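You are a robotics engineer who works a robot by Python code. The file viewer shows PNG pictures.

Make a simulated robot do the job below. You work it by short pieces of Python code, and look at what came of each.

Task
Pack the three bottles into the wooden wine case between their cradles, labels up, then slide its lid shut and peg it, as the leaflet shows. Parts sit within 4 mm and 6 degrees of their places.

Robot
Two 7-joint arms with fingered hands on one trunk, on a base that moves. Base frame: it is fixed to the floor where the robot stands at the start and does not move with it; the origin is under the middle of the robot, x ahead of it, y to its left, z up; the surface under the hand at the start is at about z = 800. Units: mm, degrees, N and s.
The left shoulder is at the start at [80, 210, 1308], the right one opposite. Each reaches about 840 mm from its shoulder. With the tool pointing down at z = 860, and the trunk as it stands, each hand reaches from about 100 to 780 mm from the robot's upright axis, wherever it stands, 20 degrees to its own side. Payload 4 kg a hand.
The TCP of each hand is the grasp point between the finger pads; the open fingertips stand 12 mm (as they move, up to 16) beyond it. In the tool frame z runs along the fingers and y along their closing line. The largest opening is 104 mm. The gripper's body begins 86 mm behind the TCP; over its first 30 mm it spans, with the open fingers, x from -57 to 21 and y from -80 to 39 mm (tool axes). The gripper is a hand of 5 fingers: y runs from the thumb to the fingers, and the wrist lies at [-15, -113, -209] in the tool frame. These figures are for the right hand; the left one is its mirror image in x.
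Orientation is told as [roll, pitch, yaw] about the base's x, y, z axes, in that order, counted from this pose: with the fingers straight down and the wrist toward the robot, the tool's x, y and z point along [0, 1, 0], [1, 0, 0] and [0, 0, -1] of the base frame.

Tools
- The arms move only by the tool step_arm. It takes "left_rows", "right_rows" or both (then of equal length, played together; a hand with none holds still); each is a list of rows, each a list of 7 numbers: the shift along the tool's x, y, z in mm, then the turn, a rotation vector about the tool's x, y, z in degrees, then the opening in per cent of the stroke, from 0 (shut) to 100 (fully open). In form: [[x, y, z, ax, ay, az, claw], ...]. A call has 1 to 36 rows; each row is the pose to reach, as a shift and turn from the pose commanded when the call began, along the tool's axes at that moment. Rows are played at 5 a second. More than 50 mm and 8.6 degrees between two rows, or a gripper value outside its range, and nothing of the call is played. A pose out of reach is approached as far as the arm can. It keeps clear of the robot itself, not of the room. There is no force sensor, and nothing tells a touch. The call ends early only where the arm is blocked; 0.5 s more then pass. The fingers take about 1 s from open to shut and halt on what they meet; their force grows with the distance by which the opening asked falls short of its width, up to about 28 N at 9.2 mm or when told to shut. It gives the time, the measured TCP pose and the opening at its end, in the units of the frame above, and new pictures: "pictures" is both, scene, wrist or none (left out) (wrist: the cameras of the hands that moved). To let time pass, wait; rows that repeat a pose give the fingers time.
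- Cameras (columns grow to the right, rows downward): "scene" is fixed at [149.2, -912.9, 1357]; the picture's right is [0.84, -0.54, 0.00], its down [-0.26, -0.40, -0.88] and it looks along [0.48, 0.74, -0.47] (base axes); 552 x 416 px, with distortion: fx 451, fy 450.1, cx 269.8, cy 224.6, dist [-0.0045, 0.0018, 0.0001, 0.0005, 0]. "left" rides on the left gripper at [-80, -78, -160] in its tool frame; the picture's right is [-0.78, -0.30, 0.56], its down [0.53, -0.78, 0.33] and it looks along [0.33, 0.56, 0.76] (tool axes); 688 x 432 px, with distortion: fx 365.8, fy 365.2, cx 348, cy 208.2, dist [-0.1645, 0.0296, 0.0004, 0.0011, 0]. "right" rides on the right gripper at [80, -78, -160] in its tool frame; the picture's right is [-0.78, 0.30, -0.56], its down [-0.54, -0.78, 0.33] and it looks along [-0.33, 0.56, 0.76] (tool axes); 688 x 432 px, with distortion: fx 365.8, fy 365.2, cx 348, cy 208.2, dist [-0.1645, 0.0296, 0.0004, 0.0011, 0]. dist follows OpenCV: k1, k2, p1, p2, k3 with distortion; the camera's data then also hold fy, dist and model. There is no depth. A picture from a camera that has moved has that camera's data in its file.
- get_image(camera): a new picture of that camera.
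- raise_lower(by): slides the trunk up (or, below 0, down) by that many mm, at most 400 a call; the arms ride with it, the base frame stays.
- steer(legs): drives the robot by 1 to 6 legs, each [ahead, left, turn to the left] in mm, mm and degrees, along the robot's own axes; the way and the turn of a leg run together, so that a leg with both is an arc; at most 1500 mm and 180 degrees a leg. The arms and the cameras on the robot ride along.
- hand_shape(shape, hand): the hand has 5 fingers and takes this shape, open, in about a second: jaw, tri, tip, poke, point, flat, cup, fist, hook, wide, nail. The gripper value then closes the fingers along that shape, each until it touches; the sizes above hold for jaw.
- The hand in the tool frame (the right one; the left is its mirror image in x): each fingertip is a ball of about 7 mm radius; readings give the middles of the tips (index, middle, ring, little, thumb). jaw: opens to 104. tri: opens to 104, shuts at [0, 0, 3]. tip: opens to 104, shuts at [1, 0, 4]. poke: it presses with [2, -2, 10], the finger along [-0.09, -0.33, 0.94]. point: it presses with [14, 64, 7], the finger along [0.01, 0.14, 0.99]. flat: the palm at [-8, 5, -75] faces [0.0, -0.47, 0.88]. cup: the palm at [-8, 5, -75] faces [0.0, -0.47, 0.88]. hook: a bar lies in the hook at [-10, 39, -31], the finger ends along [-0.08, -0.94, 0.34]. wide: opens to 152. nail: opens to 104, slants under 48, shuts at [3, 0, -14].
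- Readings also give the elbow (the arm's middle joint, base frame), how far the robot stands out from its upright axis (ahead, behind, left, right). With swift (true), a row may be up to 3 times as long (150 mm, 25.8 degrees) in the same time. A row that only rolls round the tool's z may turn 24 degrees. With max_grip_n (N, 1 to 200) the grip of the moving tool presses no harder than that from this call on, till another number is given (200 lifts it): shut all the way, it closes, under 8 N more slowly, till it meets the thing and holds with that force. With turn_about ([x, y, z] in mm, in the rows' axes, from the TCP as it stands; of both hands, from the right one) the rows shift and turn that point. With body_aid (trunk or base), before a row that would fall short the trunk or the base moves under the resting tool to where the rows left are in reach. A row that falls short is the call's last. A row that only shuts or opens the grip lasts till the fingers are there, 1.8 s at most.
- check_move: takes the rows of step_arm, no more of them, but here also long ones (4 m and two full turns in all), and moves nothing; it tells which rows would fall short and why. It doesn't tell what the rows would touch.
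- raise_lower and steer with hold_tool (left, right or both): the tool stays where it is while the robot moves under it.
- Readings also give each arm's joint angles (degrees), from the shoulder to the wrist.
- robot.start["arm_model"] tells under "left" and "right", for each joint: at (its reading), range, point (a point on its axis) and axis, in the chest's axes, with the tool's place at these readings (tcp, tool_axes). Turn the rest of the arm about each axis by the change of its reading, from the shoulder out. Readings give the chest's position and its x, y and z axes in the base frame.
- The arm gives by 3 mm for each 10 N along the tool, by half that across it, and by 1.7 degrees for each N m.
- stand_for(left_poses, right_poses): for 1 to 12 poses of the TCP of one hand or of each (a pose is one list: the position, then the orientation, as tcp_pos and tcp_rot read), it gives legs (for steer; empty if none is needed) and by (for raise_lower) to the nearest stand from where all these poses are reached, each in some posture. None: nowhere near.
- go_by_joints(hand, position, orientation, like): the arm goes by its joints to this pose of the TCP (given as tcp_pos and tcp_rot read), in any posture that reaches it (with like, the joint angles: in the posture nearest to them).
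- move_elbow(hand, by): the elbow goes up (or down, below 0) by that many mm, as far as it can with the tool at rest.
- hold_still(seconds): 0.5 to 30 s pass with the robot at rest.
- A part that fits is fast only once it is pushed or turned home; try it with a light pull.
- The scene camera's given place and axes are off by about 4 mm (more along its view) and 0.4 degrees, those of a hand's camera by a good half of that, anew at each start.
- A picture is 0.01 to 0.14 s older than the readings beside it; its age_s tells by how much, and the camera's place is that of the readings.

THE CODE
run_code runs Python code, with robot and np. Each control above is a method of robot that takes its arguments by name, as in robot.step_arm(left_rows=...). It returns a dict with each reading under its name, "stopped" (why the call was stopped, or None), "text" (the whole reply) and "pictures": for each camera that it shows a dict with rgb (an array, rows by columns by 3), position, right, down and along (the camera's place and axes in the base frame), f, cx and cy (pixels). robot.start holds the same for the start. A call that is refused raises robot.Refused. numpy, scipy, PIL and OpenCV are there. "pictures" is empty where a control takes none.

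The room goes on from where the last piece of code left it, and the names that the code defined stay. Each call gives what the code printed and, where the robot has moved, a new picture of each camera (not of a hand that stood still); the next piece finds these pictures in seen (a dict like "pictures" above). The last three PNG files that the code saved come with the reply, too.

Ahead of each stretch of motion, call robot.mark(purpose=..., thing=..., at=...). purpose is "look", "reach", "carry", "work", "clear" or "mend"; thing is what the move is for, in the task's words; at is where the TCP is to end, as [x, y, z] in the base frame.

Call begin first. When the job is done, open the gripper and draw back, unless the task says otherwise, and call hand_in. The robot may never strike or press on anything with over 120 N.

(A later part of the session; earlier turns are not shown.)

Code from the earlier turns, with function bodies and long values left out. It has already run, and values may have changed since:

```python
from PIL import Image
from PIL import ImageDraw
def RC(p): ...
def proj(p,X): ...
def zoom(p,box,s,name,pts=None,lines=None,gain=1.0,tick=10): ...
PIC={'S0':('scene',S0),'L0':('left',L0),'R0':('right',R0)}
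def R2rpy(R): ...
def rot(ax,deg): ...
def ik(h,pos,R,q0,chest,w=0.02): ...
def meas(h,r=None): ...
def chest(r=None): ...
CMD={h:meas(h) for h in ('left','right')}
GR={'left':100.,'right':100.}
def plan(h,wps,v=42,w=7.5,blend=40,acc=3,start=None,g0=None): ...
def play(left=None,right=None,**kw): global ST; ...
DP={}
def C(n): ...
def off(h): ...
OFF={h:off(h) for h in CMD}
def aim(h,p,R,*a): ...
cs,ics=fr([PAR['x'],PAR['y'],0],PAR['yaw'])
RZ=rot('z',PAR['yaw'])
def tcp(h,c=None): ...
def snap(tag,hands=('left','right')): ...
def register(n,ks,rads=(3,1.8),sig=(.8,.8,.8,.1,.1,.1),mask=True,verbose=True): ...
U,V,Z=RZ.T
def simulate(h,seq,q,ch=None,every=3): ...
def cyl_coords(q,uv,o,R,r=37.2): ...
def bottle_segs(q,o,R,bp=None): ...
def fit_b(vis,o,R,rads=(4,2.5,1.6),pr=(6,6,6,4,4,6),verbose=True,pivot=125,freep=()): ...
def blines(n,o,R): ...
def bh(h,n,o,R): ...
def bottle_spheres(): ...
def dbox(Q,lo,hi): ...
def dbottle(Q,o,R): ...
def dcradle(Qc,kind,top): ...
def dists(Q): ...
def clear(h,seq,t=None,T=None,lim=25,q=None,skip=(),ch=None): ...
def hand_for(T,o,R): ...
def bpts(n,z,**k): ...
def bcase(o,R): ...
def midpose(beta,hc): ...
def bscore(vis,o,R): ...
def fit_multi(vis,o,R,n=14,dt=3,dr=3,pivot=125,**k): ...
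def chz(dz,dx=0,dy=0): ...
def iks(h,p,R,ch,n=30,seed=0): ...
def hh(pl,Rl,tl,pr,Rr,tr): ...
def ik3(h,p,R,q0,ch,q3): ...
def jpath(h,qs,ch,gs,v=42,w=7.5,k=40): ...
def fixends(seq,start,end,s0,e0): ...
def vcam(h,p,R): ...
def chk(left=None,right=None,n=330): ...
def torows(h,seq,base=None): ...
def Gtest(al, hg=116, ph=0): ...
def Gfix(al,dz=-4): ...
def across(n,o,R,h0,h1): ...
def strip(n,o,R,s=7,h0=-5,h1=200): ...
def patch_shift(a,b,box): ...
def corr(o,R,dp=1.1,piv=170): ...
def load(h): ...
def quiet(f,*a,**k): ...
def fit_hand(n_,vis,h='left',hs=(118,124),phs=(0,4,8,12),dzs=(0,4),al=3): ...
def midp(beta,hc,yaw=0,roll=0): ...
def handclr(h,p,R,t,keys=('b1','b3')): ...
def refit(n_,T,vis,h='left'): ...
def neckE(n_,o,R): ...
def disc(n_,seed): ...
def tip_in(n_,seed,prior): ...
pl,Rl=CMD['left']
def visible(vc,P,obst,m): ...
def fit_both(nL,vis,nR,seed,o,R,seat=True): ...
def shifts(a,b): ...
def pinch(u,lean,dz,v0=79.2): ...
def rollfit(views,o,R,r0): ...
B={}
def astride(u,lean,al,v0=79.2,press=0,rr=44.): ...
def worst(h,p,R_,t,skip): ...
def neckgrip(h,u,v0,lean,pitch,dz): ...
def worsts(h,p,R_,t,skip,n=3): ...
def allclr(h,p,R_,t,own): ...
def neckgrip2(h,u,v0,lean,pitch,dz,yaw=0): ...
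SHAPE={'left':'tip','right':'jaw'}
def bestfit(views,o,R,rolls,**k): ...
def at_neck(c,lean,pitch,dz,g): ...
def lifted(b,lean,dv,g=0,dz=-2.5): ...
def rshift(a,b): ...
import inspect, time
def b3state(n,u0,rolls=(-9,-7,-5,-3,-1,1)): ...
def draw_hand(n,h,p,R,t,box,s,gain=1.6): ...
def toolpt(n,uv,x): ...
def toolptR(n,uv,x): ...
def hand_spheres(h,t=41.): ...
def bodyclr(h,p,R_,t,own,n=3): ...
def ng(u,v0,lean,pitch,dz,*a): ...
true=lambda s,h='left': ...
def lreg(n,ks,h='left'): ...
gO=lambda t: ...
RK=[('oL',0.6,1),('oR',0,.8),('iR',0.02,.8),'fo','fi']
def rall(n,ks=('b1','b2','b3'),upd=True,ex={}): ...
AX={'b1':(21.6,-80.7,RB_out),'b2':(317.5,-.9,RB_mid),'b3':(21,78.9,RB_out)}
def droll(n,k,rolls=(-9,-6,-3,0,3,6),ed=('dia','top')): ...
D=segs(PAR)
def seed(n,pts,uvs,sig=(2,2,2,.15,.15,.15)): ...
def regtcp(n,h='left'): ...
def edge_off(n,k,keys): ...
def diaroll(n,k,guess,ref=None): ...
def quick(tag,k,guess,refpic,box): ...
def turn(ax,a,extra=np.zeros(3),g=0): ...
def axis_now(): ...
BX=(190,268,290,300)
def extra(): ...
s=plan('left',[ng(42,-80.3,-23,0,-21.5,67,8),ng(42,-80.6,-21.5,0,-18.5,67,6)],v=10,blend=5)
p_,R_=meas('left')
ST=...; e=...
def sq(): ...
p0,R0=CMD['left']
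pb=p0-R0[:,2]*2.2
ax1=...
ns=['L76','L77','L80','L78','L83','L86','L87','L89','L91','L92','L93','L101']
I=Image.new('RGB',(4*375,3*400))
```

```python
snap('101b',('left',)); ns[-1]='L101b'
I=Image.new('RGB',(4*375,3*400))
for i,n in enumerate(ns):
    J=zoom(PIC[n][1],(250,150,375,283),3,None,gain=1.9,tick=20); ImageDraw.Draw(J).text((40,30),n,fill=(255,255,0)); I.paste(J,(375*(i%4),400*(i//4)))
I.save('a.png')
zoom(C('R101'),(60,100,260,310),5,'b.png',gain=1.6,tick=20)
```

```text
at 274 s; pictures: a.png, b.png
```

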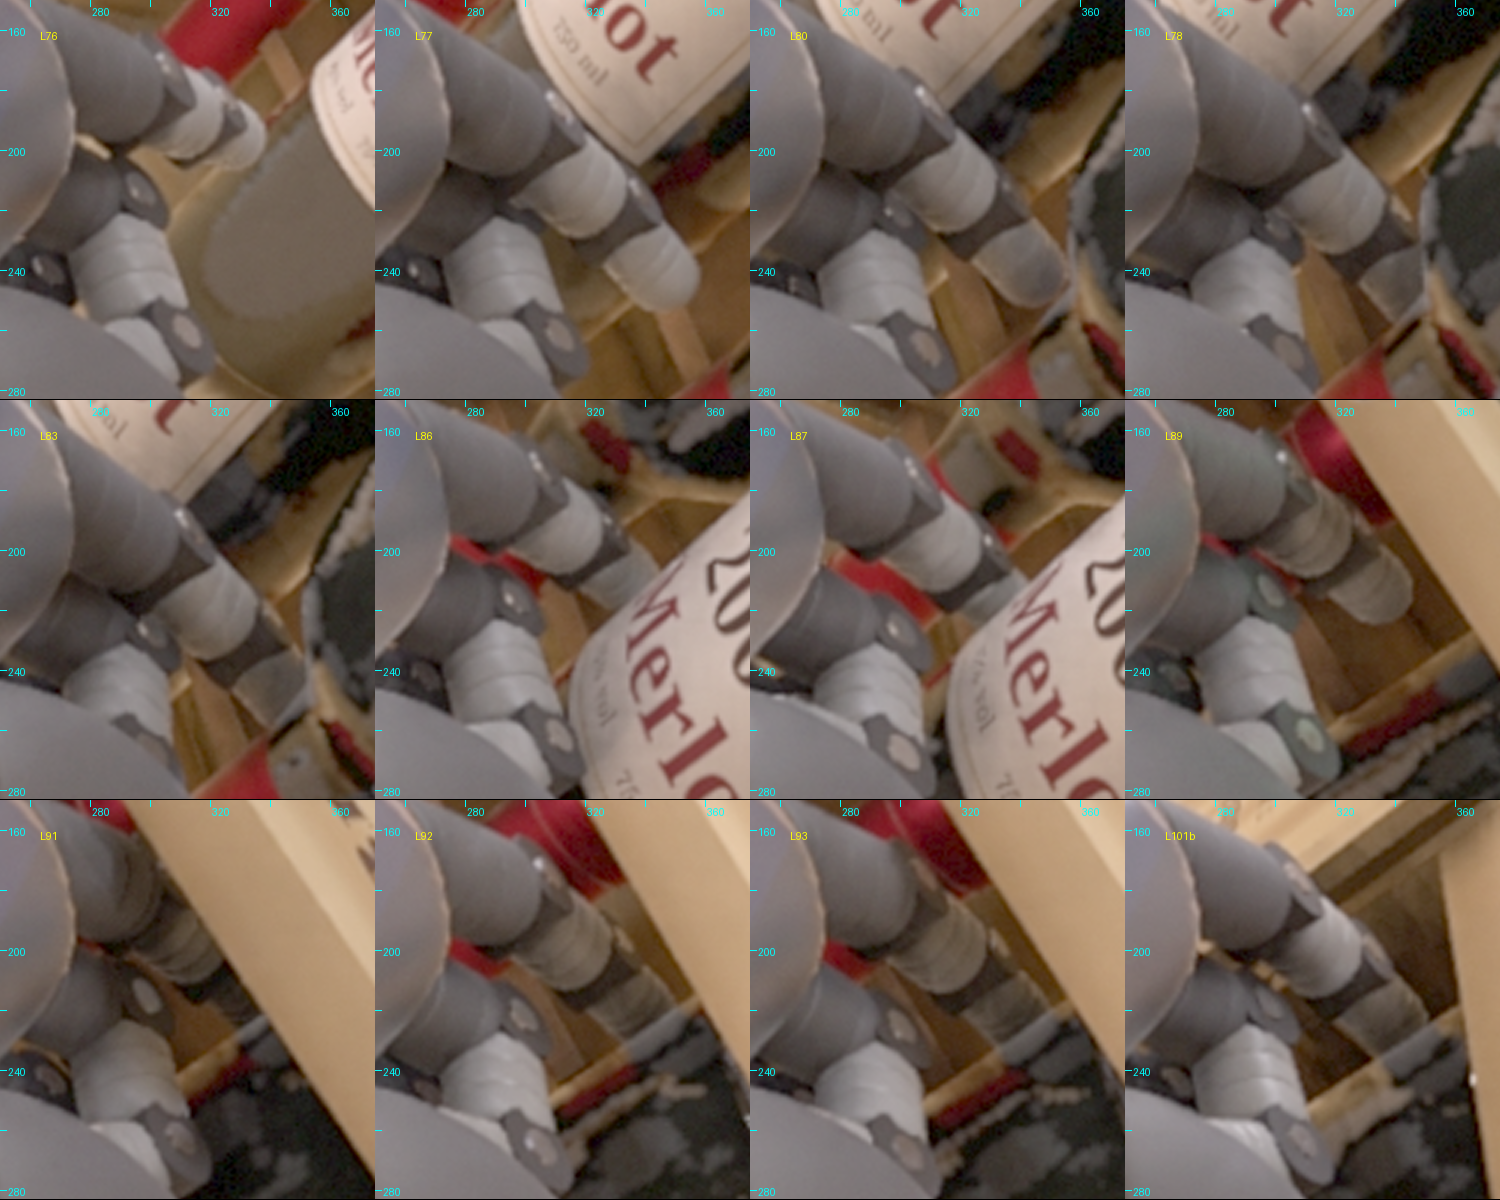

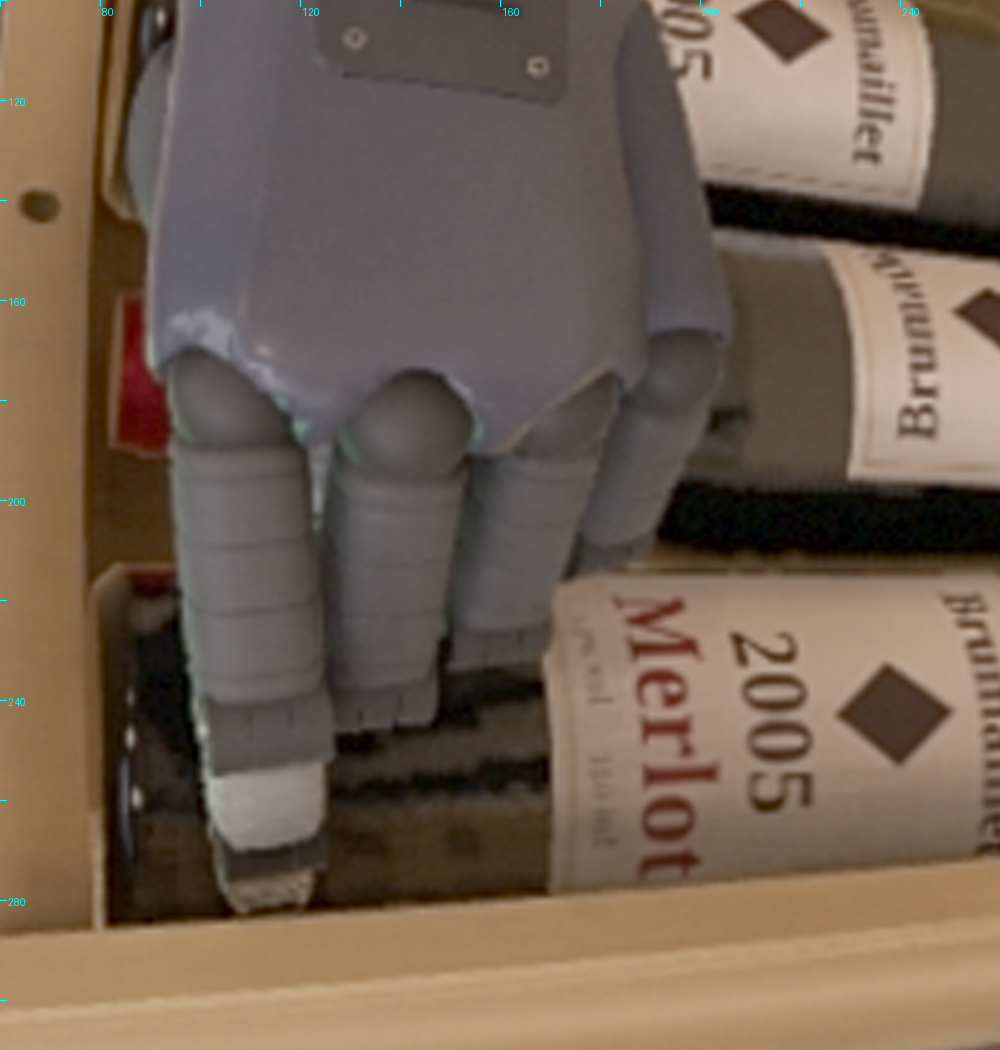

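```python
for g,dz in ((56,.5),(52,0),(48,-.5)):
    play(left=[(pb+Z*dz,R0,g)],max_grip_n=200); extra(); print('curl',sq())
r0=quick('102','b1',-9,'R95',BX)
if sq()<-54:
    ax1=axis_now(); play(left=turn(ax1,6.5,U*1.2,48)); extra(); print('curl',sq()); r1=quick('103','b1',-3,'R95',BX)
```

```text
t 274.6 stopped None
left [ 575.6 -170.5  870.7] [  0.  -21.9 -82.3] w 59.0 err [-1.  -0.1  2.1] [-0.32, 0.1, -0.03] q [-73.   25.   65.5  73.3  36.2 -70.2 -84.4] elb [267.5, 72.2, 1031.0]
tips [1.0, 36.8, 3.7] [-0.4, -36.3, 3.2] extra 0.1
curl -51.2
t 275.1 stopped None
left [ 575.7 -170.5  870.7] [  0.  -21.9 -82.4] w 59.0 err [-0.9 -0.1  2.6] [-0.32, 0.1, -0.13] q [-73.   25.   65.5  73.3  36.2 -70.3 -84.4] elb [267.5, 72.2, 1031.0]
tips [1.0, 36.8, 3.7] [-0.4, -36.3, 3.2] extra 0.1
curl -52.6
t 275.5 stopped None
left [ 575.8 -170.5  870.5] [  0.1 -22.  -82.4] w 59.0 err [-0.8 -0.1  2.9] [-0.4, -0.01, -0.09] q [-72.9  25.   65.5  73.2  36.3 -70.3 -84.5] elb [269.7, 69.5, 1034.2]
tips [1.0, 36.8, 3.7] [-0.4, -36.3, 3.2] extra 0.1
curl -52.5
R102 b1 (-9.34, 21.2) ref 0.24
at 276 s; pictures: scene
```

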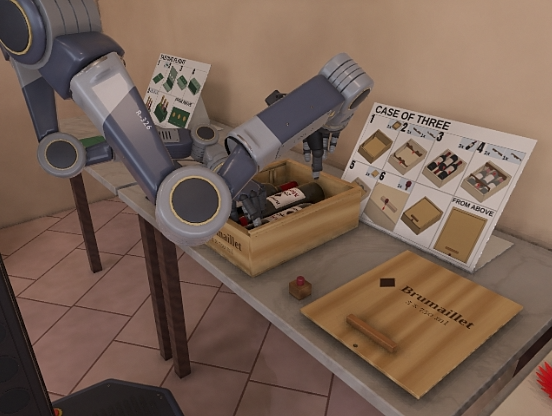

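```python
ax1=axis_now()-CMD['left'][1][:,2]*2
play(left=turn(ax1,6,CMD['left'][1][:,2]*1.5,0)); extra(); print('curl',sq()); r1=quick('103','b1',-5,'R95',BX)
```

```text
t 276.6 stopped None
left [ 575.5 -167.7  869.4] [  0.2 -27.1 -82.5] w 59.1 err [-1.   1.3  4.1] [0.5, 0.0, -0.15] q [-72.7  23.4  67.4  71.5  43.8 -69.8 -90.1] elb [267.7, 76.2, 1029.4]
tips [-0.1, 38.1, 4.1] [-0.3, -35.7, 2.9] extra 0.7
curl -51.0
R103 b1 (-8.59, 21.3) ref 0.36
at 277 s; pictures: scene, left
```

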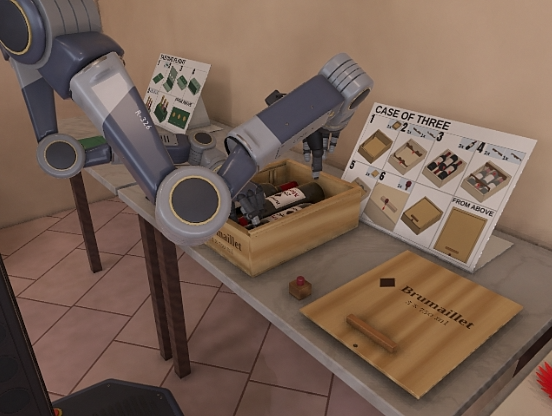

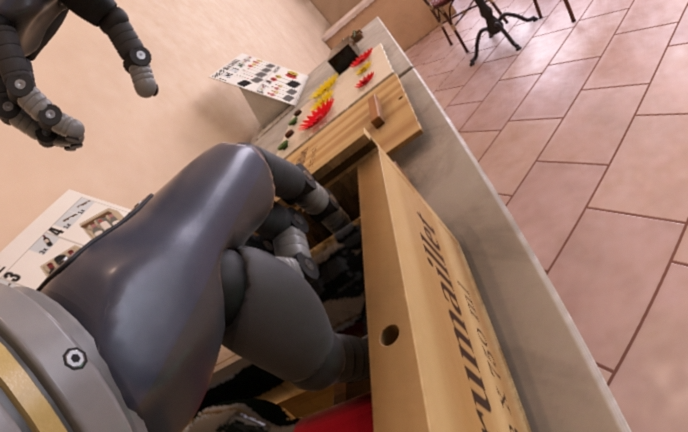

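```python
p0,R0=CMD['left']; up=-R0[:,2]*4+Z*1.2+V*.3; ax2=ax1+R0[:,2]*1.5
s=[(p0+up*.55,R0,0)]+[(p+up,R_,g) for p,R_,g in turn(ax2,5,V*1.2+Z*1.2+U*1.5)]
play(left=s); extra(); print('curl',sq()); r1=quick('104','b1',-5,'R95',BX)
```

```text
t 277.9 stopped None
left [ 574.6 -163.6  871.4] [ -0.1 -32.3 -82.5] w 57.5 err [-2.7  0.3  1.1] [0.27, 0.21, -0.3] q [-72.1  22.   69.2  70.1  50.9 -71.1 -95.1] elb [265.1, 83.7, 1027.9]
tips [0.5, 35.8, 3.8] [-1.6, -35.3, 3.4] extra -0.4
curl -51.0
R104 b1 (-7.93, 21.3) ref -0.21
at 278 s; pictures: scene, left
```

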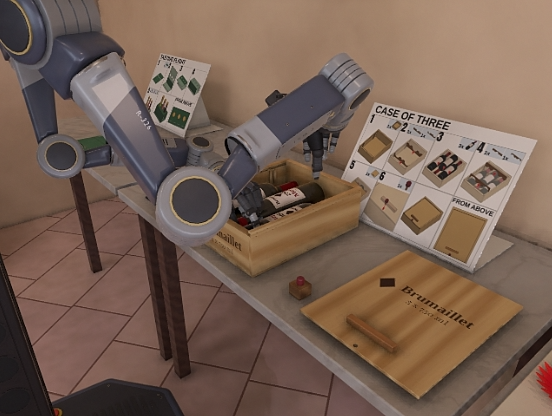

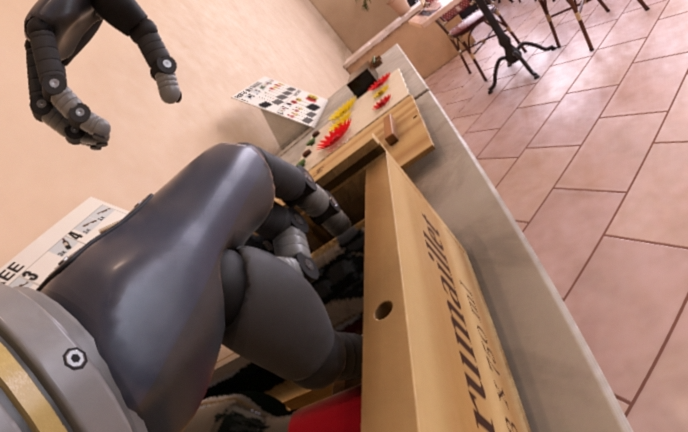

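```python
p0,R0=CMD['left']; s0=[(p0-R0[:,2]*1+R0[:,1]*1.5,R0,62)]
s=s0+plan('left',[ng(43,-82,-27,0,-48,63,16),ng(50,-72,-12,2,-80,68,28),ng(200,-8,-3,10,-76,78,40),ng(255.5,-1,-3,12,-58,80,26)],v=34,blend=18,start=s0[0][:2],g0=62)
for p,R_,g in true(s): print(ics(p).round(0),round(g),bodyclr('left',p,R_,7.5+g*.52,'b1'))
robot.mark(purpose='mend',thing='middle bottle (turn its label upright)',at=true(s)[-1][0].round(0).tolist())
play(left=s); snap('105'); DP['R105']=DP['R95'].copy(); register('R105',RK,rads=(3,1.8),mask=False)
for k in B: B[k]=droll('R105',k,(-9,-5,-1,3,6))
SHAPE['right']='tip'; qR=np.array(ST['right_joint angles'])
for u,pt,off_,l0 in ((46,6,8,-29),(45,4,8.5,-29),(45,4,7,-31)):
    t=np.sqrt(40**2-off_**2); tO=np.sqrt(44.6**2-off_**2)
    for l_,tt in ((l0,tO),(l0-9,t),(l0-9,tO-.7)):
        p,R_=neckgrip('right',u,-80.7,l_,pt,-3-off_); q,e=ik('right',p,R_,qR,chest()); print(off_,l_,round(tt,1),bodyclr('right',p,R_,tt,'b1',5),q.round(0),round(e,1))
SHAPE['right']='jaw'
```

```text
[ 43. -68. 872.] 62 b2 -0.6@-43,-19 b1 7.5@38,-10 wallF 9.7@-34,-63
[ 43. -66. 879.] 62 b2 3.0@-43,-19 wallF 12.0@-37,-53 crF 12.2@-39,2
[ 43. -61. 894.] 63 b2 11.5@-40,2 wallF 15.8@-42,-33 wallR 17.5@40,3
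[ 46. -58. 911.] 65 wallR 19.7@41,3 wallF 22.0@-43,-8 b2 25.0@-41,2
[ 53. -55. 926.] 68 wallR 26.3@42,3 wallF 32.9@-42,2 rib 34.1@42,3
[ 84. -44. 929.] 70 wallR 34.2@44,3 b2 37.8@-44,2 rib 40.1@44,3
[120. -31. 928.] 73 b2 26.4@-45,2 wallR 43.2@45,3 b1 48.2@43,-10
[157. -19. 928.] 75 b2 30.7@-46,2 b3 42.0@-46,2 b1 47.6@44,-10
[193.  -7. 927.] 78 b3 35.2@-47,2 b2 37.2@-47,2 b1 47.9@45,-10
[220.  -2. 921.] 79 b3 28.4@-48,2 b2 35.4@-48,2 b1 43.8@45,-10
[244.   1. 913.] 80 b3 28.0@-48,2 b2 31.2@-48,2 b1 43.3@45,-10
[256.   2. 909.] 80 b2 29.3@49,3 b3 30.5@-49,2 crB 45.2@-49,2
t 280.8 stopped None
left [776.5 -67.7 909. ] [ 11.7  -2.9 -82.4] w 83.5 err [-2.  -0.2  0.2] [0.14, 0.46, -0.14] q [-33.8  51.1  46.9  46.7   4.9 -72.5 -91.5] elb [430.5, 52.9, 1108.2]
R105 [-0.71, -0.86, 0.58, 0.01, 0.03, -0.03] [('oL', 15, 0.0), ('oR', 59, 0.0), ('iR', 60, -0.0), ('fo', 59, -0.2), ('fi', 58, 0.2)]
R105 b1 score 35 base [ 21.6 -80.7 851.3] top [316.6 -80.7 851.3] label roll -8.7
R105 b2 score 28 base [317.   -0.9 851.3] top [ 22.   -0.9 851.3] label roll 7.1
R105 b3 score 28 base [ 25.1  78.9 851.3] top [320.1  78.9 851.3] label roll -3.6
8 -29 43.9 wallR 0.7@-43,2 b1 1.8@42,-10 rib 2.3@-43,2 b2 5.1@40,-27 wallF 6.1@33,-62 [ 47.  42. -93.  92.  45. -81. -55.] 0.0
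8 -38 39.2 b1 -1.4@38,-10 b2 0.0@37,-40 wallF 3.3@29,-73 rib 7.3@-39,2 crF 9.2@39,3 [ 40.  44. -94.  90.  40. -85. -48.] 0.0
8 -38 43.2 b2 -1.2@39,-40 b1 1.3@41,-10 wallF 3.3@30,-73 rib 5.0@-43,2 wallR 6.1@-43,2 [ 40.  44. -94.  90.  40. -85. -48.] 0.0
8.5 -29 43.8 wallR 1.0@-43,2 b1 2.0@42,-10 rib 3.5@-43,2 b2 5.2@40,-27 wallF 7.2@33,-62 [ 46.  42. -91.  91.  47. -82. -55.] 0.0
8.5 -38 39.1 b1 -1.2@38,-10 b2 0.1@37,-40 wallF 4.8@29,-73 rib 8.3@-39,2 wallR 9.6@-39,2 [ 38.  44. -93.  89.  41. -86. -47.] 0.0
8.5 -38 43.1 b2 -1.1@39,-40 b1 1.5@41,-10 wallF 4.8@30,-73 rib 6.1@-43,2 wallR 6.5@-43,2 [ 38.  44. -93.  89.  41. -86. -47.] 0.0
7 -31 44.0 wallR 1.0@-44,2 b1 1.5@42,-10 rib 3.5@-44,2 b2 3.9@40,-27 wallF 6.9@30,-73 [ 45.  43. -92.  90.  45. -83. -53.] 0.0
7 -40 39.4 b2 -1.8@38,-40 b1 -1.8@38,-10 wallF 4.3@27,-85 rib 8.2@-39,2 wallR 9.6@-39,2 [ 37.  45. -93.  88.  40. -87. -46.] 0.0
7 -40 43.3 b2 -2.9@39,-40 b1 1.0@41,-10 wallF 4.3@27,-85 rib 6.1@-43,2 wallR 6.5@-43,2 [ 37.  45. -93.  88.  40. -87. -46.] 0.0
at 281 s; pictures: scene, left
```

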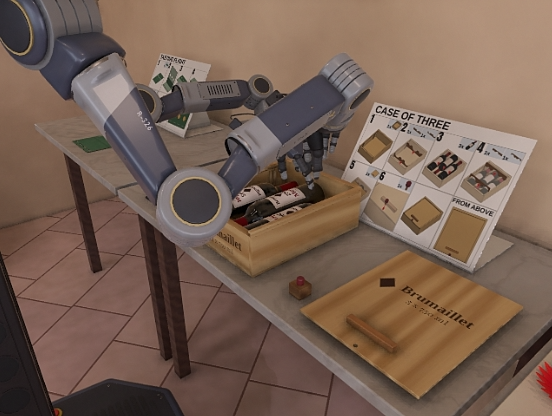

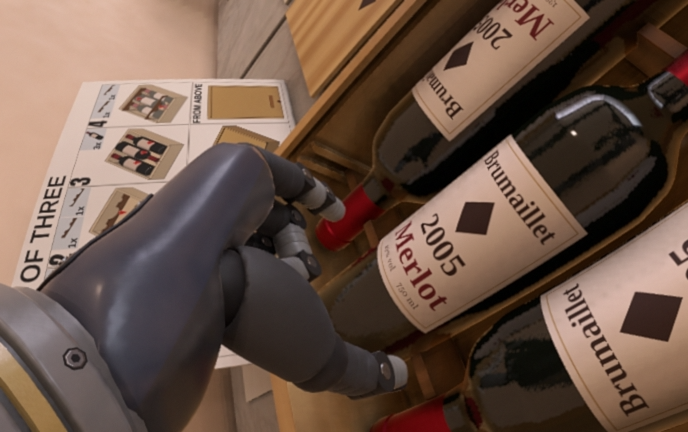

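```python
print([diaroll('R105',k,g) for k,g in zip(('b1','b2','b3'),(-8,7,-3))]); print([diaroll('L105',k,g) for k,g in zip(('b1','b2','b3'),(-8,7,-3))])
OBSR=(CMD['right'][0].copy(),CMD['right'][1].copy()); print('off right',off('right')[0].round(1),OFF['right'][0])
def ngr(u,v0,lean,pitch,dz,*a): return aim('right',*neckgrip('right',u,v0,lean,pitch,dz),*a)
OFF['right']=(np.array([-1.5,0,.8]),OFF['right'][1])
robot.mark(purpose='mend',thing='right bottle (turn its label upright)',at=neckgrip('right',45,-80.7,-29,4,-11.5)[0].round(0).tolist())
ST=robot.hand_shape(shape='tip',hand='right'); SHAPE['right']='tip'; GR['right']=100
s=plan('right',[ngr(56,-102,-22,3,-96,76,36),ngr(45,-85,-27.5,4,-62,72,26),ngr(45,-82.5,-28.5,4,-40,72,16)],v=34,blend=20)
for p,R_,g in true(s,'right'): print(ics(p).round(0),round(g),bodyclr('right',p,R_,7.5+g*.52,'b1'))
chk(right=s); simulate('right',s,qR); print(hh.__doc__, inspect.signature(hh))
```

```text
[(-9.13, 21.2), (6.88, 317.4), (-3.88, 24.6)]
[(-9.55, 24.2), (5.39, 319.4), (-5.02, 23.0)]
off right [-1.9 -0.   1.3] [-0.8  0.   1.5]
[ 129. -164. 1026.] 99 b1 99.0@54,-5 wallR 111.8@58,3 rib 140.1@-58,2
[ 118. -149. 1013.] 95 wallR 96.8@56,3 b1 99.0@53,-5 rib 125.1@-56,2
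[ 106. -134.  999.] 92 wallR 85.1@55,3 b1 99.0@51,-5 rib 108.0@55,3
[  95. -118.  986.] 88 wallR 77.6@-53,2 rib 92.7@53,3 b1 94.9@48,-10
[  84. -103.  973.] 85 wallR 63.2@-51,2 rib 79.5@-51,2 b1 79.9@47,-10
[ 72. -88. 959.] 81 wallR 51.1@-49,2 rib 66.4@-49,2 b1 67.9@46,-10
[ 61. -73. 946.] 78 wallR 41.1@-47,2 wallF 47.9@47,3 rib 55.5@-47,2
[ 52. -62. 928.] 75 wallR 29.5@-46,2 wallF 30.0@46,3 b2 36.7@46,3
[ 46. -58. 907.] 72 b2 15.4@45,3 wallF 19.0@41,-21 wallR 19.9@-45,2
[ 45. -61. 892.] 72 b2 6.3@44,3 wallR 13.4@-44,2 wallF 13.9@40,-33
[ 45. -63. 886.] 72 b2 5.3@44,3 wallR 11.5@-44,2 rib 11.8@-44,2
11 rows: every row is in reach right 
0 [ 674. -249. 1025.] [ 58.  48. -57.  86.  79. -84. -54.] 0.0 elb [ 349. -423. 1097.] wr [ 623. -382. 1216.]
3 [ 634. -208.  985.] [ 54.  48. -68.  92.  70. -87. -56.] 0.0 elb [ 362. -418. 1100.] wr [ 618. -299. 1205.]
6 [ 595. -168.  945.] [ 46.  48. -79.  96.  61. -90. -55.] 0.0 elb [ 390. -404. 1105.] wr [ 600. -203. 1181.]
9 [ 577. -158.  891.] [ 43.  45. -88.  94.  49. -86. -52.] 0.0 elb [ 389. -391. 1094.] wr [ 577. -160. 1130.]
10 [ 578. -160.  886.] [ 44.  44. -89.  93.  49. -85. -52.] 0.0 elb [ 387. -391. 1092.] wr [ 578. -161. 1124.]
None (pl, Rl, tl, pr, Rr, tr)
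at 282 s; pictures: scene, right
```

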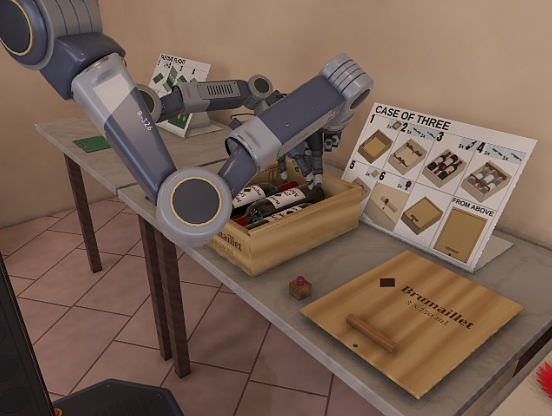

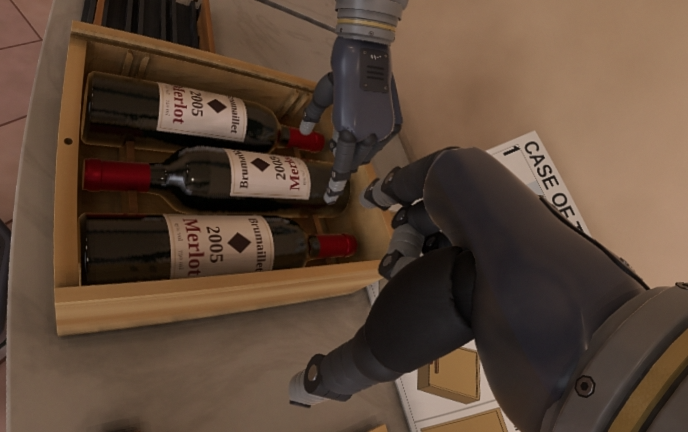

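```python
pl,Rl=meas('left'); print([round(float(hh(pl,Rl,49,p,R_,45)),0) for p,R_,g in true(s,'right')[::2]])
play(right=s); snap('106'); p_,R_=tcp('right'); print('tcp',ics(p_).round(1),'wanted',ics(true(s,'right')[-1][0]).round(1)); print(ST['right_fingertips'])
print(proj(C('R106'),np.array([cs(7.9,0,898.4)])))
zoom(C('R106'),(130,0,540,432),2.4,'a.png',gain=1.5,tick=20,lines=[D[k] for k in ('fo','fi','oL','iL','oR','iR')],pts=np.array([cs(7.9,0,898.4)]))
```

```text
Traceback (most recent call last):
  File "code226", line 1, in <module>
    pl,Rl=meas('left'); print([round(float(hh(pl,Rl,49,p,R_,45)),0) for p,R_,g in true(s,'right')[::2]])
                                     ~~~~~^^^^^^^^^^^^^^^^^^^^^^
TypeError: float() argument must be a string or a real number, not 'tuple'
at 282 s; pictures: none, as the robot has not moved
```

```python
gaps=[hh(pl,Rl,49,p,R_,45)[0] for p,R_,g in true(s,'right')[::2]]; print(gaps); assert min(gaps)>15
play(right=s); snap('106'); p_,R_=tcp('right'); print('tcp',ics(p_).round(1),'wanted',ics(true(s,'right')[-1][0]).round(1)); print(ST['right_fingertips'])
print(proj(C('R106'),np.array([cs(7.9,0,898.4)])))
zoom(C('R106'),(130,0,540,432),2.4,'a.png',gain=1.5,tick=20,lines=[D[k] for k in ('fo','fi','oL','iL','oR','iR')],pts=np.array([cs(7.9,0,898.4)]))
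```

```text
[np.float64(115.9), np.float64(108.3), np.float64(98.7), np.float64(79.8), np.float64(85.0), np.float64(95.5)]
t 286.9 stopped None
right [ 577.2 -160.4  885.6] [-3.9 28.4 97.7] w 74.8 err [-0.4  0.1 -0.1] [-0.03, 0.17, -0.05] q [ 44.1  43.6 -88.6  94.4  48.2 -86.1 -52.2] elb [382.6, -388.1, 1089.1]
tcp [ 44.3 -63.  886.1] wanted [ 45.  -63.4 886.5]
[[-0.5, 45.1, 4.7], [-8.8, -3.8, -46.9], [-24.7, -7.3, -55.1], [-37.6, -7.6, -60.8], [-0.3, -44.6, 2.3]]
[[372.9 140.8]]
at 287 s; pictures: scene, right, a.png
```

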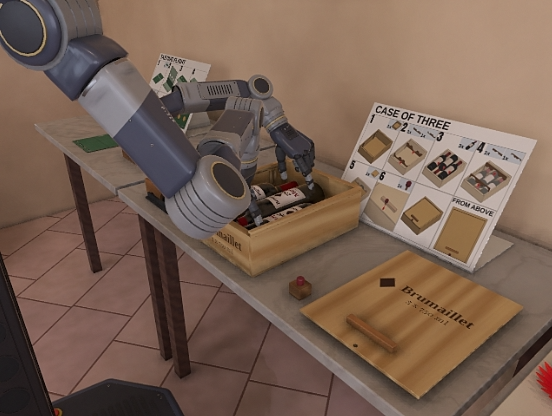

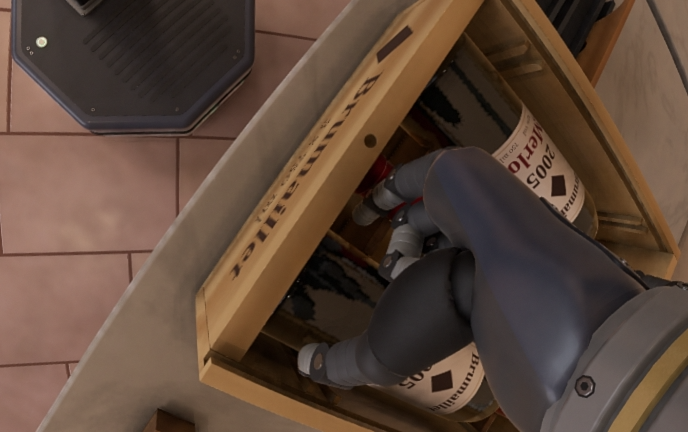

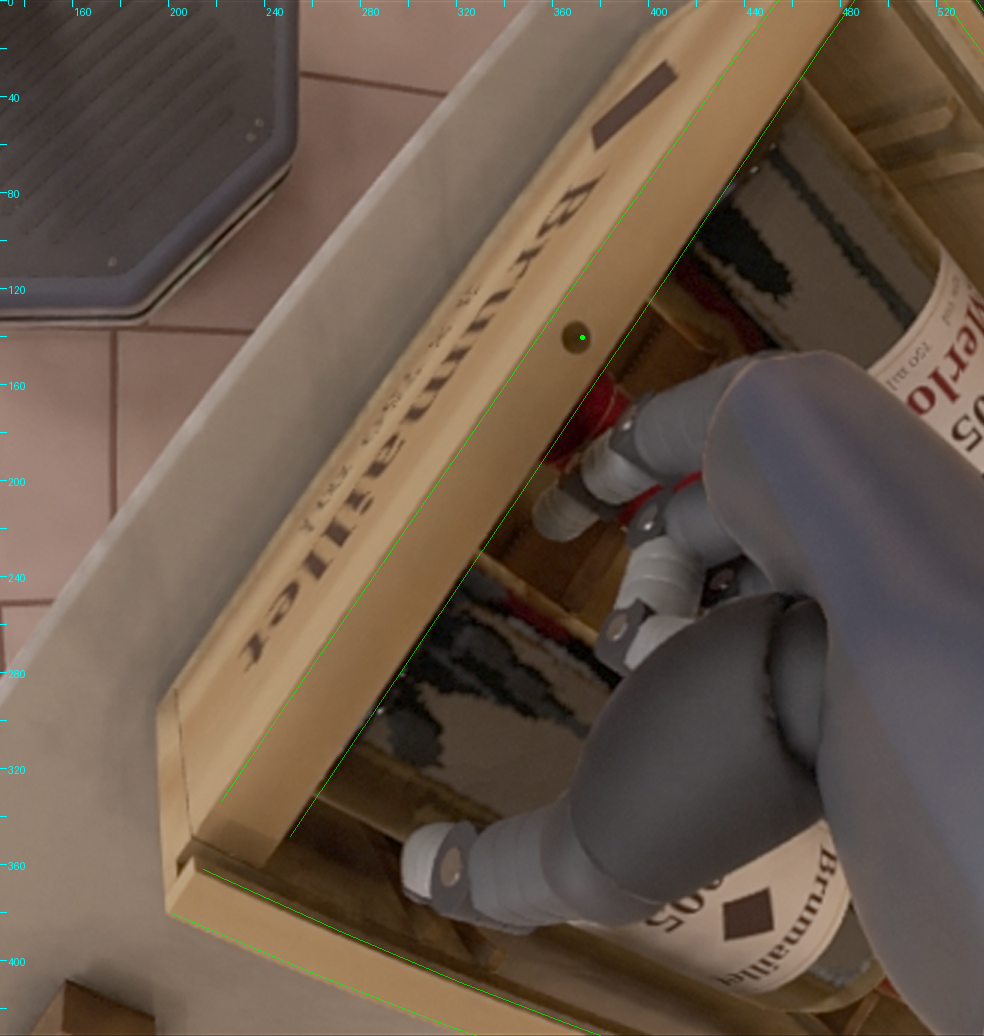

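```python
seed('R106',[cs(7.9,0,898.4)],[(370.2,140.7)]); register('R106',[('fo',.05,.95),('fi',.05,.95),('oR',.02,.15),('oL',.02,.6),('iL',.05,.6)],rads=(2.5,1.8),sig=(2,2,2,.2,.2,.2))
p_,R_=regtcp('R106','right'); print('tcp registered',ics(p_).round(1),np.round(R2rpy(R_),1),'cmd',ics(CMD['right'][0]).round(1))
DP['L106']=np.zeros(6); print([diaroll('L106',k,g) for k,g in zip(('b1','b2','b3'),(-8,7,-3))])
BXL=(330,20,430,110); print(patch_shift(PIC['L105'][1],PIC['L106'][1],BXL))
u0,v0,Rn=AX['b1']; print(proj(C('L106'),np.array([cs(u0,v0,851.3)+rot(U,a)@Rn@np.array([37.2,0,127.]) for a in (9,0)])))
zoom(C('L106'),(260,0,688,432),2.4,'a.png',gain=1.5,tick=20)
```

```text
R106 seed [ 1.2  0.1 -0.1  0.  -0.  -0. ]
R106 [1.1, -0.18, 0.06, 0.0, -0.1, 0.06] [('fo', 60, 0.2), ('fi', 47, -0.2), ('oR', 18, -0.0), ('oL', 53, -0.1), ('iL', 39, 0.1)]
tcp registered [ 41.9 -62.2 888.3] [-4.1 28.6 97.4] cmd [ 46.5 -63.6 885.7]
[(-9.28, 24.3), (5.47, 319.7), (-4.97, 23.0)]
[-0.33000001311302185, 0.4000000059604645]
[[461.6  53. ]
 [465.9  57.6]]
at 287 s; pictures: a.png
```

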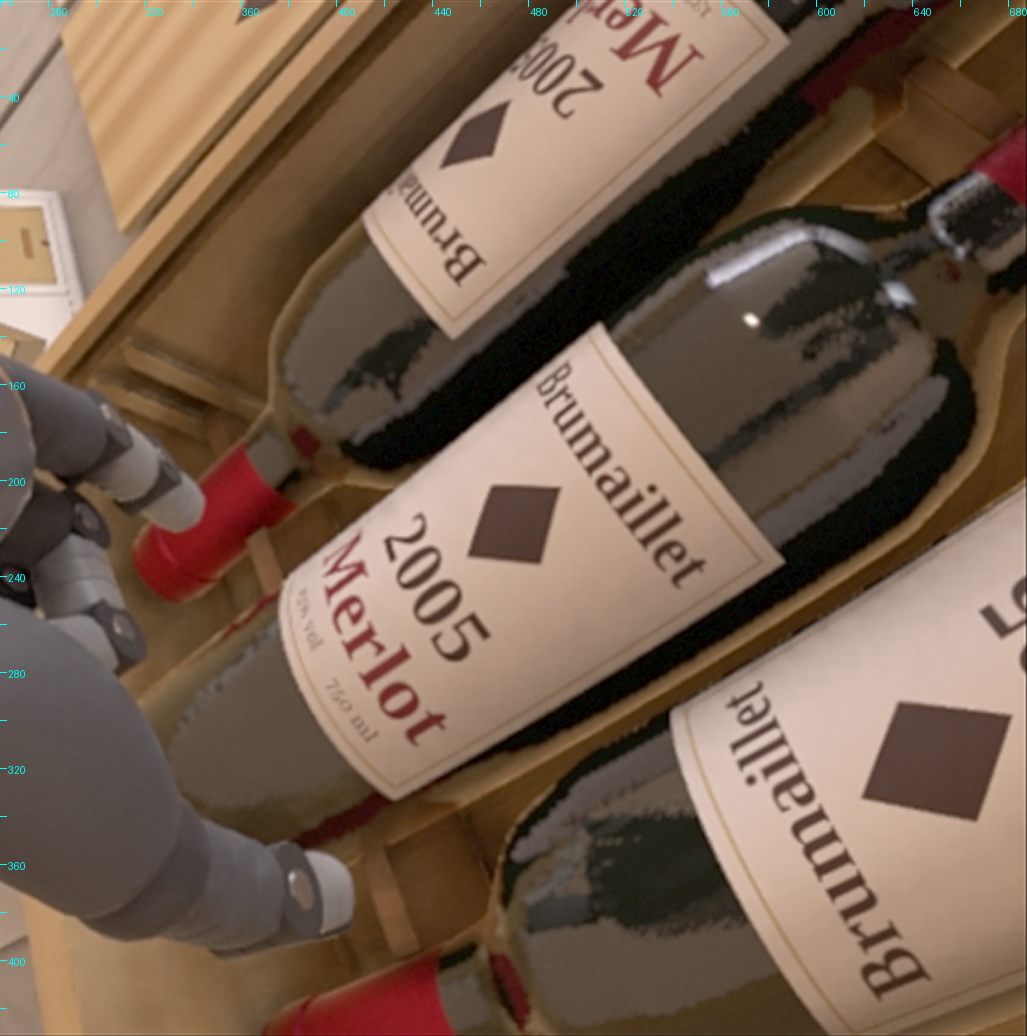

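```python
src=inspect.getsource(diaroll).replace("uv=uv-np.array([0,ref])","uv=uv-(np.array(ref) if np.ndim(ref) else np.array([0,ref]))"); exec(src)
def quickL(tag,k,guess,refpic='L106',box=(290,110,380,185)):
    snap(tag,('left',)); n='L'+tag; ref=patch_shift(PIC[refpic][1],PIC[n][1],box); keep_=PIC[n]; PIC[n]=('left',dict(PIC[refpic][1],rgb=keep_[1]['rgb'])); DP[n]=DP[refpic].copy()
    a=diaroll(n,k,guess,ref); PIC[n]=keep_; DP[n]=np.zeros(6); print(n,k,a,'ref',np.round(ref,2)); return a[0]
def turnh(h,ax,steps,g=0):
    p0,R0=CMD[h]; return [(ax+rot(U,-a)@(p0-ax)+cs(*d)-cs(0,0,0),rot(U,-a)@R0,g) for a,d in steps]
def curl(h):
    F=np.array(ST[h+'_fingertips'],float); print('tips',F[0].tolist(),F[4].tolist(),'curl',F[1,2]); return F[1,2]
OFF['right']=(RZ@np.array([-3.6,.8,1.0]),OFF['right'][1])
s=plan('right',[ngr(45,-81.6,-28.5,4,-24,70,11),ngr(45,-80.7,-28.5,4,-11.5,70,7)],v=11,blend=6)
play(right=s); print(ST['right_fingertips'])
p0,R0=CMD['right']; play(right=[(p0,R0,0)],max_grip_n=200); c_=curl('right')
if c_>-55: play(right=[(p0,R0,0)]*3); c_=curl('right')
axR=p0+R0@np.array([0,0,11.5])
if c_<-52:
    play(right=turnh('right',axR,((.2,(0,.2,2)),(1.4,(.2,.6,4.6)),(4,(.8,.9,5.5)),(7,(1.5,.9,5.5)),(9.2,(2,.8,4.5)),(9.7,(2,.5,2)),(9.7,(2,.3,.3))))); curl('right')
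    r1=quickL('107','b1',0)
```

```text
t 288.1 stopped None
right [ 579.9 -173.1  860.1] [-3.9 28.4 97.7] w 73.4 err [-1.4 -0.6 -0.3] [-0.03, 0.17, -0.05] q [ 46.6  42.  -90.7  90.9  46.9 -82.5 -55.8] elb [371.3, -390.6, 1085.1]
[[-0.3, 44.0, 3.7], [-8.8, -3.8, -46.9], [-24.7, -7.3, -55.1], [-37.6, -7.6, -60.8], [-0.2, -43.9, 2.8]]
t 289.2 stopped None
right [ 580.4 -172.8  860.8] [-3.9 28.3 97.7] w 63.9 err [-0.9 -0.3  0.4] [0.07, 0.18, -0.05] q [ 46.6  42.  -90.6  91.   46.9 -82.6 -55.8] elb [373.6, -390.8, 1085.3]
tips [0.3, 39.0, 4.4] [-0.5, -40.2, 2.9] curl -52.3
t 290.1 stopped None
right [ 580.3 -172.8  860.8] [-3.9 28.5 97.7] w 62.8 err [-1.  -0.3  0.4] [-0.13, 0.15, -0.05] q [ 46.6  42.  -90.7  91.   46.9 -82.6 -55.8] elb [373.6, -390.8, 1085.3]
tips [0.3, 39.0, 4.4] [-0.5, -40.2, 2.9] curl -57.9
t 291.7 stopped None
right [ 581.3 -169.3  865.1] [-4.2 36.7 97.7] w 57.2 err [-1.7  1.   5.5] [1.39, 0.07, 0.11] q [ 39.   44.4 -91.6  89.8  42.2 -86.  -48.3] elb [400.6, -378.7, 1092.6]
tips [0.6, 39.2, 3.2] [-0.1, -37.5, 3.1] curl -57.9
L107 b1 (-8.04, 25.5) ref [-0.2  0.6]
at 292 s; pictures: scene, right
```

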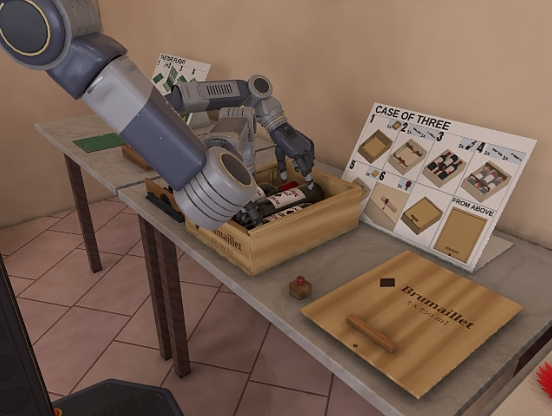

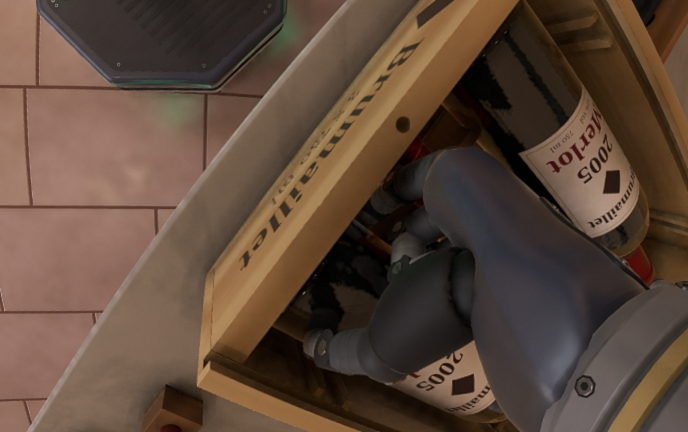

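```python
p0,R0=CMD['right']
s=[(p0+Z*4,R0,68)]+plan('right',[ngr(45,-80.2,-31,4,-14.5,69,8),ngr(45,-80.5,-27.8,4,-12.3,69,6)],v=10,blend=5,start=(p0+Z*4,R0),g0=68)
play(right=s); p0,R0=CMD['right']; play(right=[(p0,R0,0)]*3); c_=curl('right')
if c_>-56: play(right=[(p0,R0,0)]*2); c_=curl('right')
r0=quickL('108','b1',-8); axR=p0+R0@np.array([0,0,12.3])
if c_<-54:
    play(right=turnh('right',axR,((1.2,(0,.9,-.3)),(3.4,(.4,1.6,-.5)),(5.6,(.8,1.6,-.6)),(6.5,(1,1.5,-.6))))); curl('right'); r1=quickL('109','b1',-3)
    if r1-r0>2.5:
        a2=float(np.clip((1.2-r1)*1.25,0,5)); play(right=turnh('right',axR+V*1.5+U-Z*.6,((a2*.45,(.3,-.3,0)),(a2*.85,(.6,-.9,0)),(a2,(.7,-1.2,0))))); curl('right'); r2=quickL('110','b1',0)
        p0,R0=CMD['right']; play(right=[(p0-R0[:,2]*2.5-R0[:,1]*.5,R0,68)]); r3=quickL('111','b1',0)
```

```text
t 293.4 stopped None
right [ 580.6 -171.7  861.9] [-4.1 27.9 97.5] w 76.2 err [-0.6  0.3  0.7] [-0.21, -0.04, -0.16] q [ 47.   42.3 -91.   91.1  47.5 -82.  -55.8] elb [374.2, -392.8, 1085.3]
t 295.1 stopped None
right [ 580.4 -171.6  862.1] [-4.2 28.1 97.6] w 63.0 err [-0.8  0.4  0.9] [-0.39, -0.15, -0.01] q [ 46.9  42.3 -91.   91.1  47.6 -82.1 -55.8] elb [374.2, -392.8, 1085.3]
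tips [-1.5, 37.9, 3.9] [0.0, -40.1, 3.0] curl -55.8
t 295.7 stopped None
right [ 580.4 -171.6  862.1] [-4.2 28.1 97.6] w 63.0 err [-0.8  0.4  0.9] [-0.39, -0.15, -0.01] q [ 46.9  42.3 -91.   91.1  47.6 -82.1 -55.8] elb [374.2, -392.8, 1085.3]
tips [-0.3, 37.5, 5.0] [0.0, -40.1, 3.0] curl -59.0
L108 b1 (-8.5, 25.1) ref [-0.  0.]
t 296.8 stopped None
right [ 580.6 -169.   862.2] [-4.1 33.3 97.9] w 59.8 err [-1.3  0.2  2.3] [0.88, 0.09, 0.24] q [ 41.9  43.3 -91.4  90.3  43.8 -84.4 -51.1] elb [388.7, -385.5, 1087.8]
tips [-1.1, 37.3, 3.3] [0.0, -40.1, 3.0] curl -59.0
L109 b1 (-4.07, 25.5) ref [-0.1  0.3]
t 297.7 stopped None
right [ 580.5 -167.7  863.4] [-3.8 36.7 98.4] w 56.4 err [-2.1  1.8  4.2] [2.44, 0.53, 0.56] q [ 38.7  44.1 -91.2  89.6  42.2 -86.4 -48.8] elb [401.2, -376.9, 1094.4]
tips [-0.8, 37.4, 4.0] [1.2, -38.1, 2.6] curl -59.0
L110 b1 (-5.95, 26.0) ref [0.5 0.8]
t 298.4 stopped None
right [ 580.5 -167.9  864.9] [-3.9 37.5 98.3] w 70.7 err [-1.8  0.4  3.4] [1.66, 0.34, 0.52] q [ 38.1  44.3 -91.2  89.6  41.7 -87.  -48.1] elb [400.2, -377.4, 1092.2]
L111 b1 (-5.3, 25.8) ref [0.6 0.8]
at 298 s; pictures: scene, right
```

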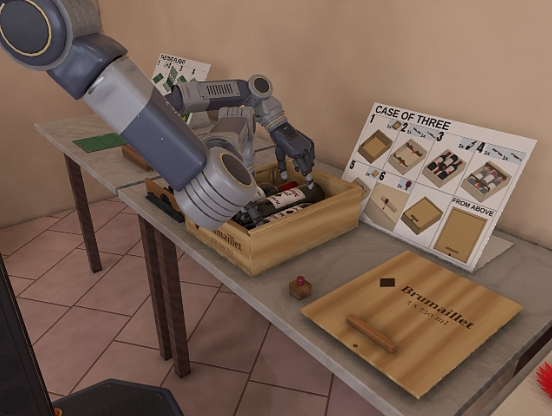

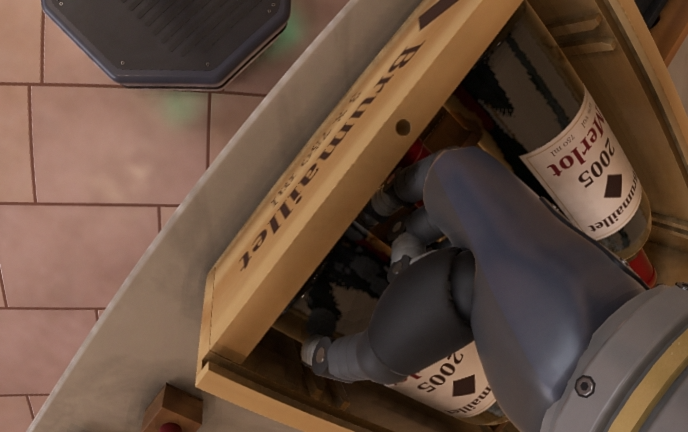

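```python
rr=r3
for it in range(2):
    if rr>-.3: break
    s=plan('right',[ngr(45.3,-80.3,-28.5,4,-14.2,67,8),ngr(45.3,-80.4,-25.8,4,-12.8,67,6)],v=10,blend=5)
    play(right=s); p0,R0=CMD['right']; play(right=[(p0,R0,0)]*3); c_=curl('right')
    if c_>-55: play(right=[(p0,R0,0)]*2); c_=curl('right')
    if c_>-53.5: print('weak'); break
    axR=p0+R0@np.array([0,0,12.8]); a=float(np.clip((1.3-rr)*1.3+1,2,7))
    play(right=turnh('right',axR,((a*.2,(0,.6,0)),(a*.55,(.4,1.0,.2)),(a*.87,(.7,.6,.2)),(a,(.8,.2,.2))))); curl('right'); r1=quickL('112_%d'%it,'b1',-1)
    p0,R0=CMD['right']; play(right=[(p0-R0[:,2]*1.5-R0[:,1]*.5,R0,67)]); rr=quickL('113_%d'%it,'b1',-1)
```

```text
t 300.1 stopped None
right [ 580.1 -172.6  863. ] [-4.1 25.9 97.7] w 68.9 err [-1.4 -0.5  1.2] [-0.21, -0.04, 0.04] q [ 48.3  41.7 -90.1  91.3  48.9 -81.8 -57.9] elb [365.2, -393.1, 1084.4]
t 301.1 stopped None
right [ 580.4 -173.1  862.7] [-3.9 26.  97.6] w 61.2 err [-1.1 -1.   0.9] [-0.33, 0.13, -0.15] q [ 48.4  41.7 -90.1  91.2  48.9 -81.8 -57.9] elb [365.2, -393.1, 1084.4]
tips [0.1, 39.3, 3.7] [0.6, -38.6, 3.4] curl -58.2
t 302.1 stopped None
right [ 580.9 -170.4  862.6] [-3.9 31.9 97.3] w 58.8 err [-1.2  0.   1.3] [0.76, 0.24, -0.47] q [ 43.   43.3 -91.3  90.4  45.1 -83.5 -51.7] elb [389.0, -385.8, 1089.9]
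tips [0.9, 38.0, 4.5] [-0.9, -40.5, 3.2] curl -58.0
L112_0 b1 (-1.74, 25.8) ref [0.2 0.3]
t 302.9 stopped None
right [ 581.2 -170.7  862.8] [-4.  32.5 97.9] w 71.0 err [-0.8 -0.7  0. ] [0.18, 0.07, 0.19] q [ 42.6  43.5 -91.5  90.5  44.8 -83.9 -51.6] elb [387.7, -388.9, 1089.2]
L113_0 b1 (-4.6, 25.6) ref [0.6 0.4]
t 304.3 stopped None
right [ 581.6 -171.9  861.9] [-4.1 25.9 97.7] w 66.5 err [0.1 0.2 0.1] [-0.21, -0.04, 0.04] q [ 48.7  42.  -90.9  91.   49.3 -81.  -57.8] elb [367.8, -398.2, 1084.4]
t 305.8 stopped None
right [ 581.3 -172.9  861.4] [-4.2 25.9 97.5] w 61.0 err [-0.2 -0.8 -0.4] [-0.2, -0.13, -0.12] q [ 48.5  42.  -90.8  91.2  49.1 -81.1 -57.5] elb [366.8, -397.6, 1087.6]
tips [0.9, 38.4, 4.3] [1.4, -39.6, 2.5] curl -57.1
t 307.0 stopped None
right [ 582.2 -169.6  862.1] [-4.2 32.2 97.3] w 58.4 err [0.1 0.8 0.8] [0.5, -0.05, -0.31] q [ 43.2  43.1 -91.5  90.6  44.4 -83.6 -51.7] elb [385.1, -387.9, 1089.1]
tips [0.9, 38.4, 4.3] [1.4, -39.6, 2.5] curl -58.8
L112_1 b1 (1.15, 25.4) ref [0.3 0.1]
t 307.7 stopped None
right [ 581.9 -171.   863.7] [-4.3 32.4 97.4] w 68.8 err [-0.1 -1.   0.9] [0.31, -0.16, -0.15] q [ 43.   43.2 -91.3  90.7  44.4 -83.9 -51.6] elb [385.7, -384.4, 1090.2]
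L113_1 b1 (-1.74, 25.4) ref [0.4 0.5]
at 308 s; pictures: scene, right
```

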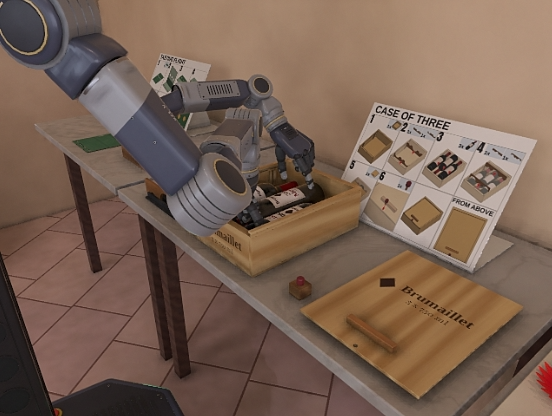

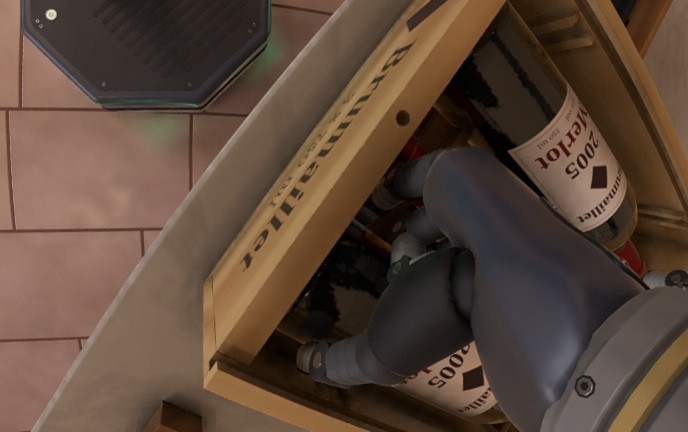

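```python
def readL(n,k,guess,refpic='L106',box=(290,110,380,185)):
    ref=patch_shift(PIC[refpic][1],PIC[n][1],box); keep_=PIC[n]; PIC[n]=('left',dict(PIC[refpic][1],rgb=keep_[1]['rgb'])); DP[n]=DP[refpic].copy()
    a=diaroll(n,k,guess,ref); PIC[n]=keep_; DP[n]=np.zeros(6); return a
snap('114',('left',))
for n,t in (('L106',287),('L107',291.7),('L108',295.7),('L109',296.8),('L110',297.7),('L111',298.4),('L112_0',302.1),('L113_0',302.9),('L112_1',307),('L113_1',307.7),('L114',308)):
    print(n,t,readL(n,'b2',7),readL(n,'b3',-6))
zoom(C('L114'),(260,0,688,432),2.4,'a.png',gain=1.5,tick=20)
```

```text
L106 287 (5.47, 319.7) (-6.24, 22.9)
L107 291.7 (4.98, 320.1) (-6.67, 23.3)
L108 295.7 (6.47, 319.7) (-6.83, 23.0)
L109 296.8 (6.48, 319.9) (-6.92, 23.1)
L110 297.7 (4.77, 320.1) (-7.26, 23.3)
L111 298.4 (5.12, 320.0) (-7.14, 23.2)
L112_0 302.1 (6.54, 320.0) (-7.6, 23.2)
L113_0 302.9 (6.89, 319.8) (-7.68, 23.1)
L112_1 307 (6.71, 319.8) (-8.34, 23.1)
L113_1 307.7 (7.01, 319.9) (-8.36, 23.1)
L114 308 (7.03, 319.9) (-8.35, 23.1)
at 308 s; pictures: a.png
```

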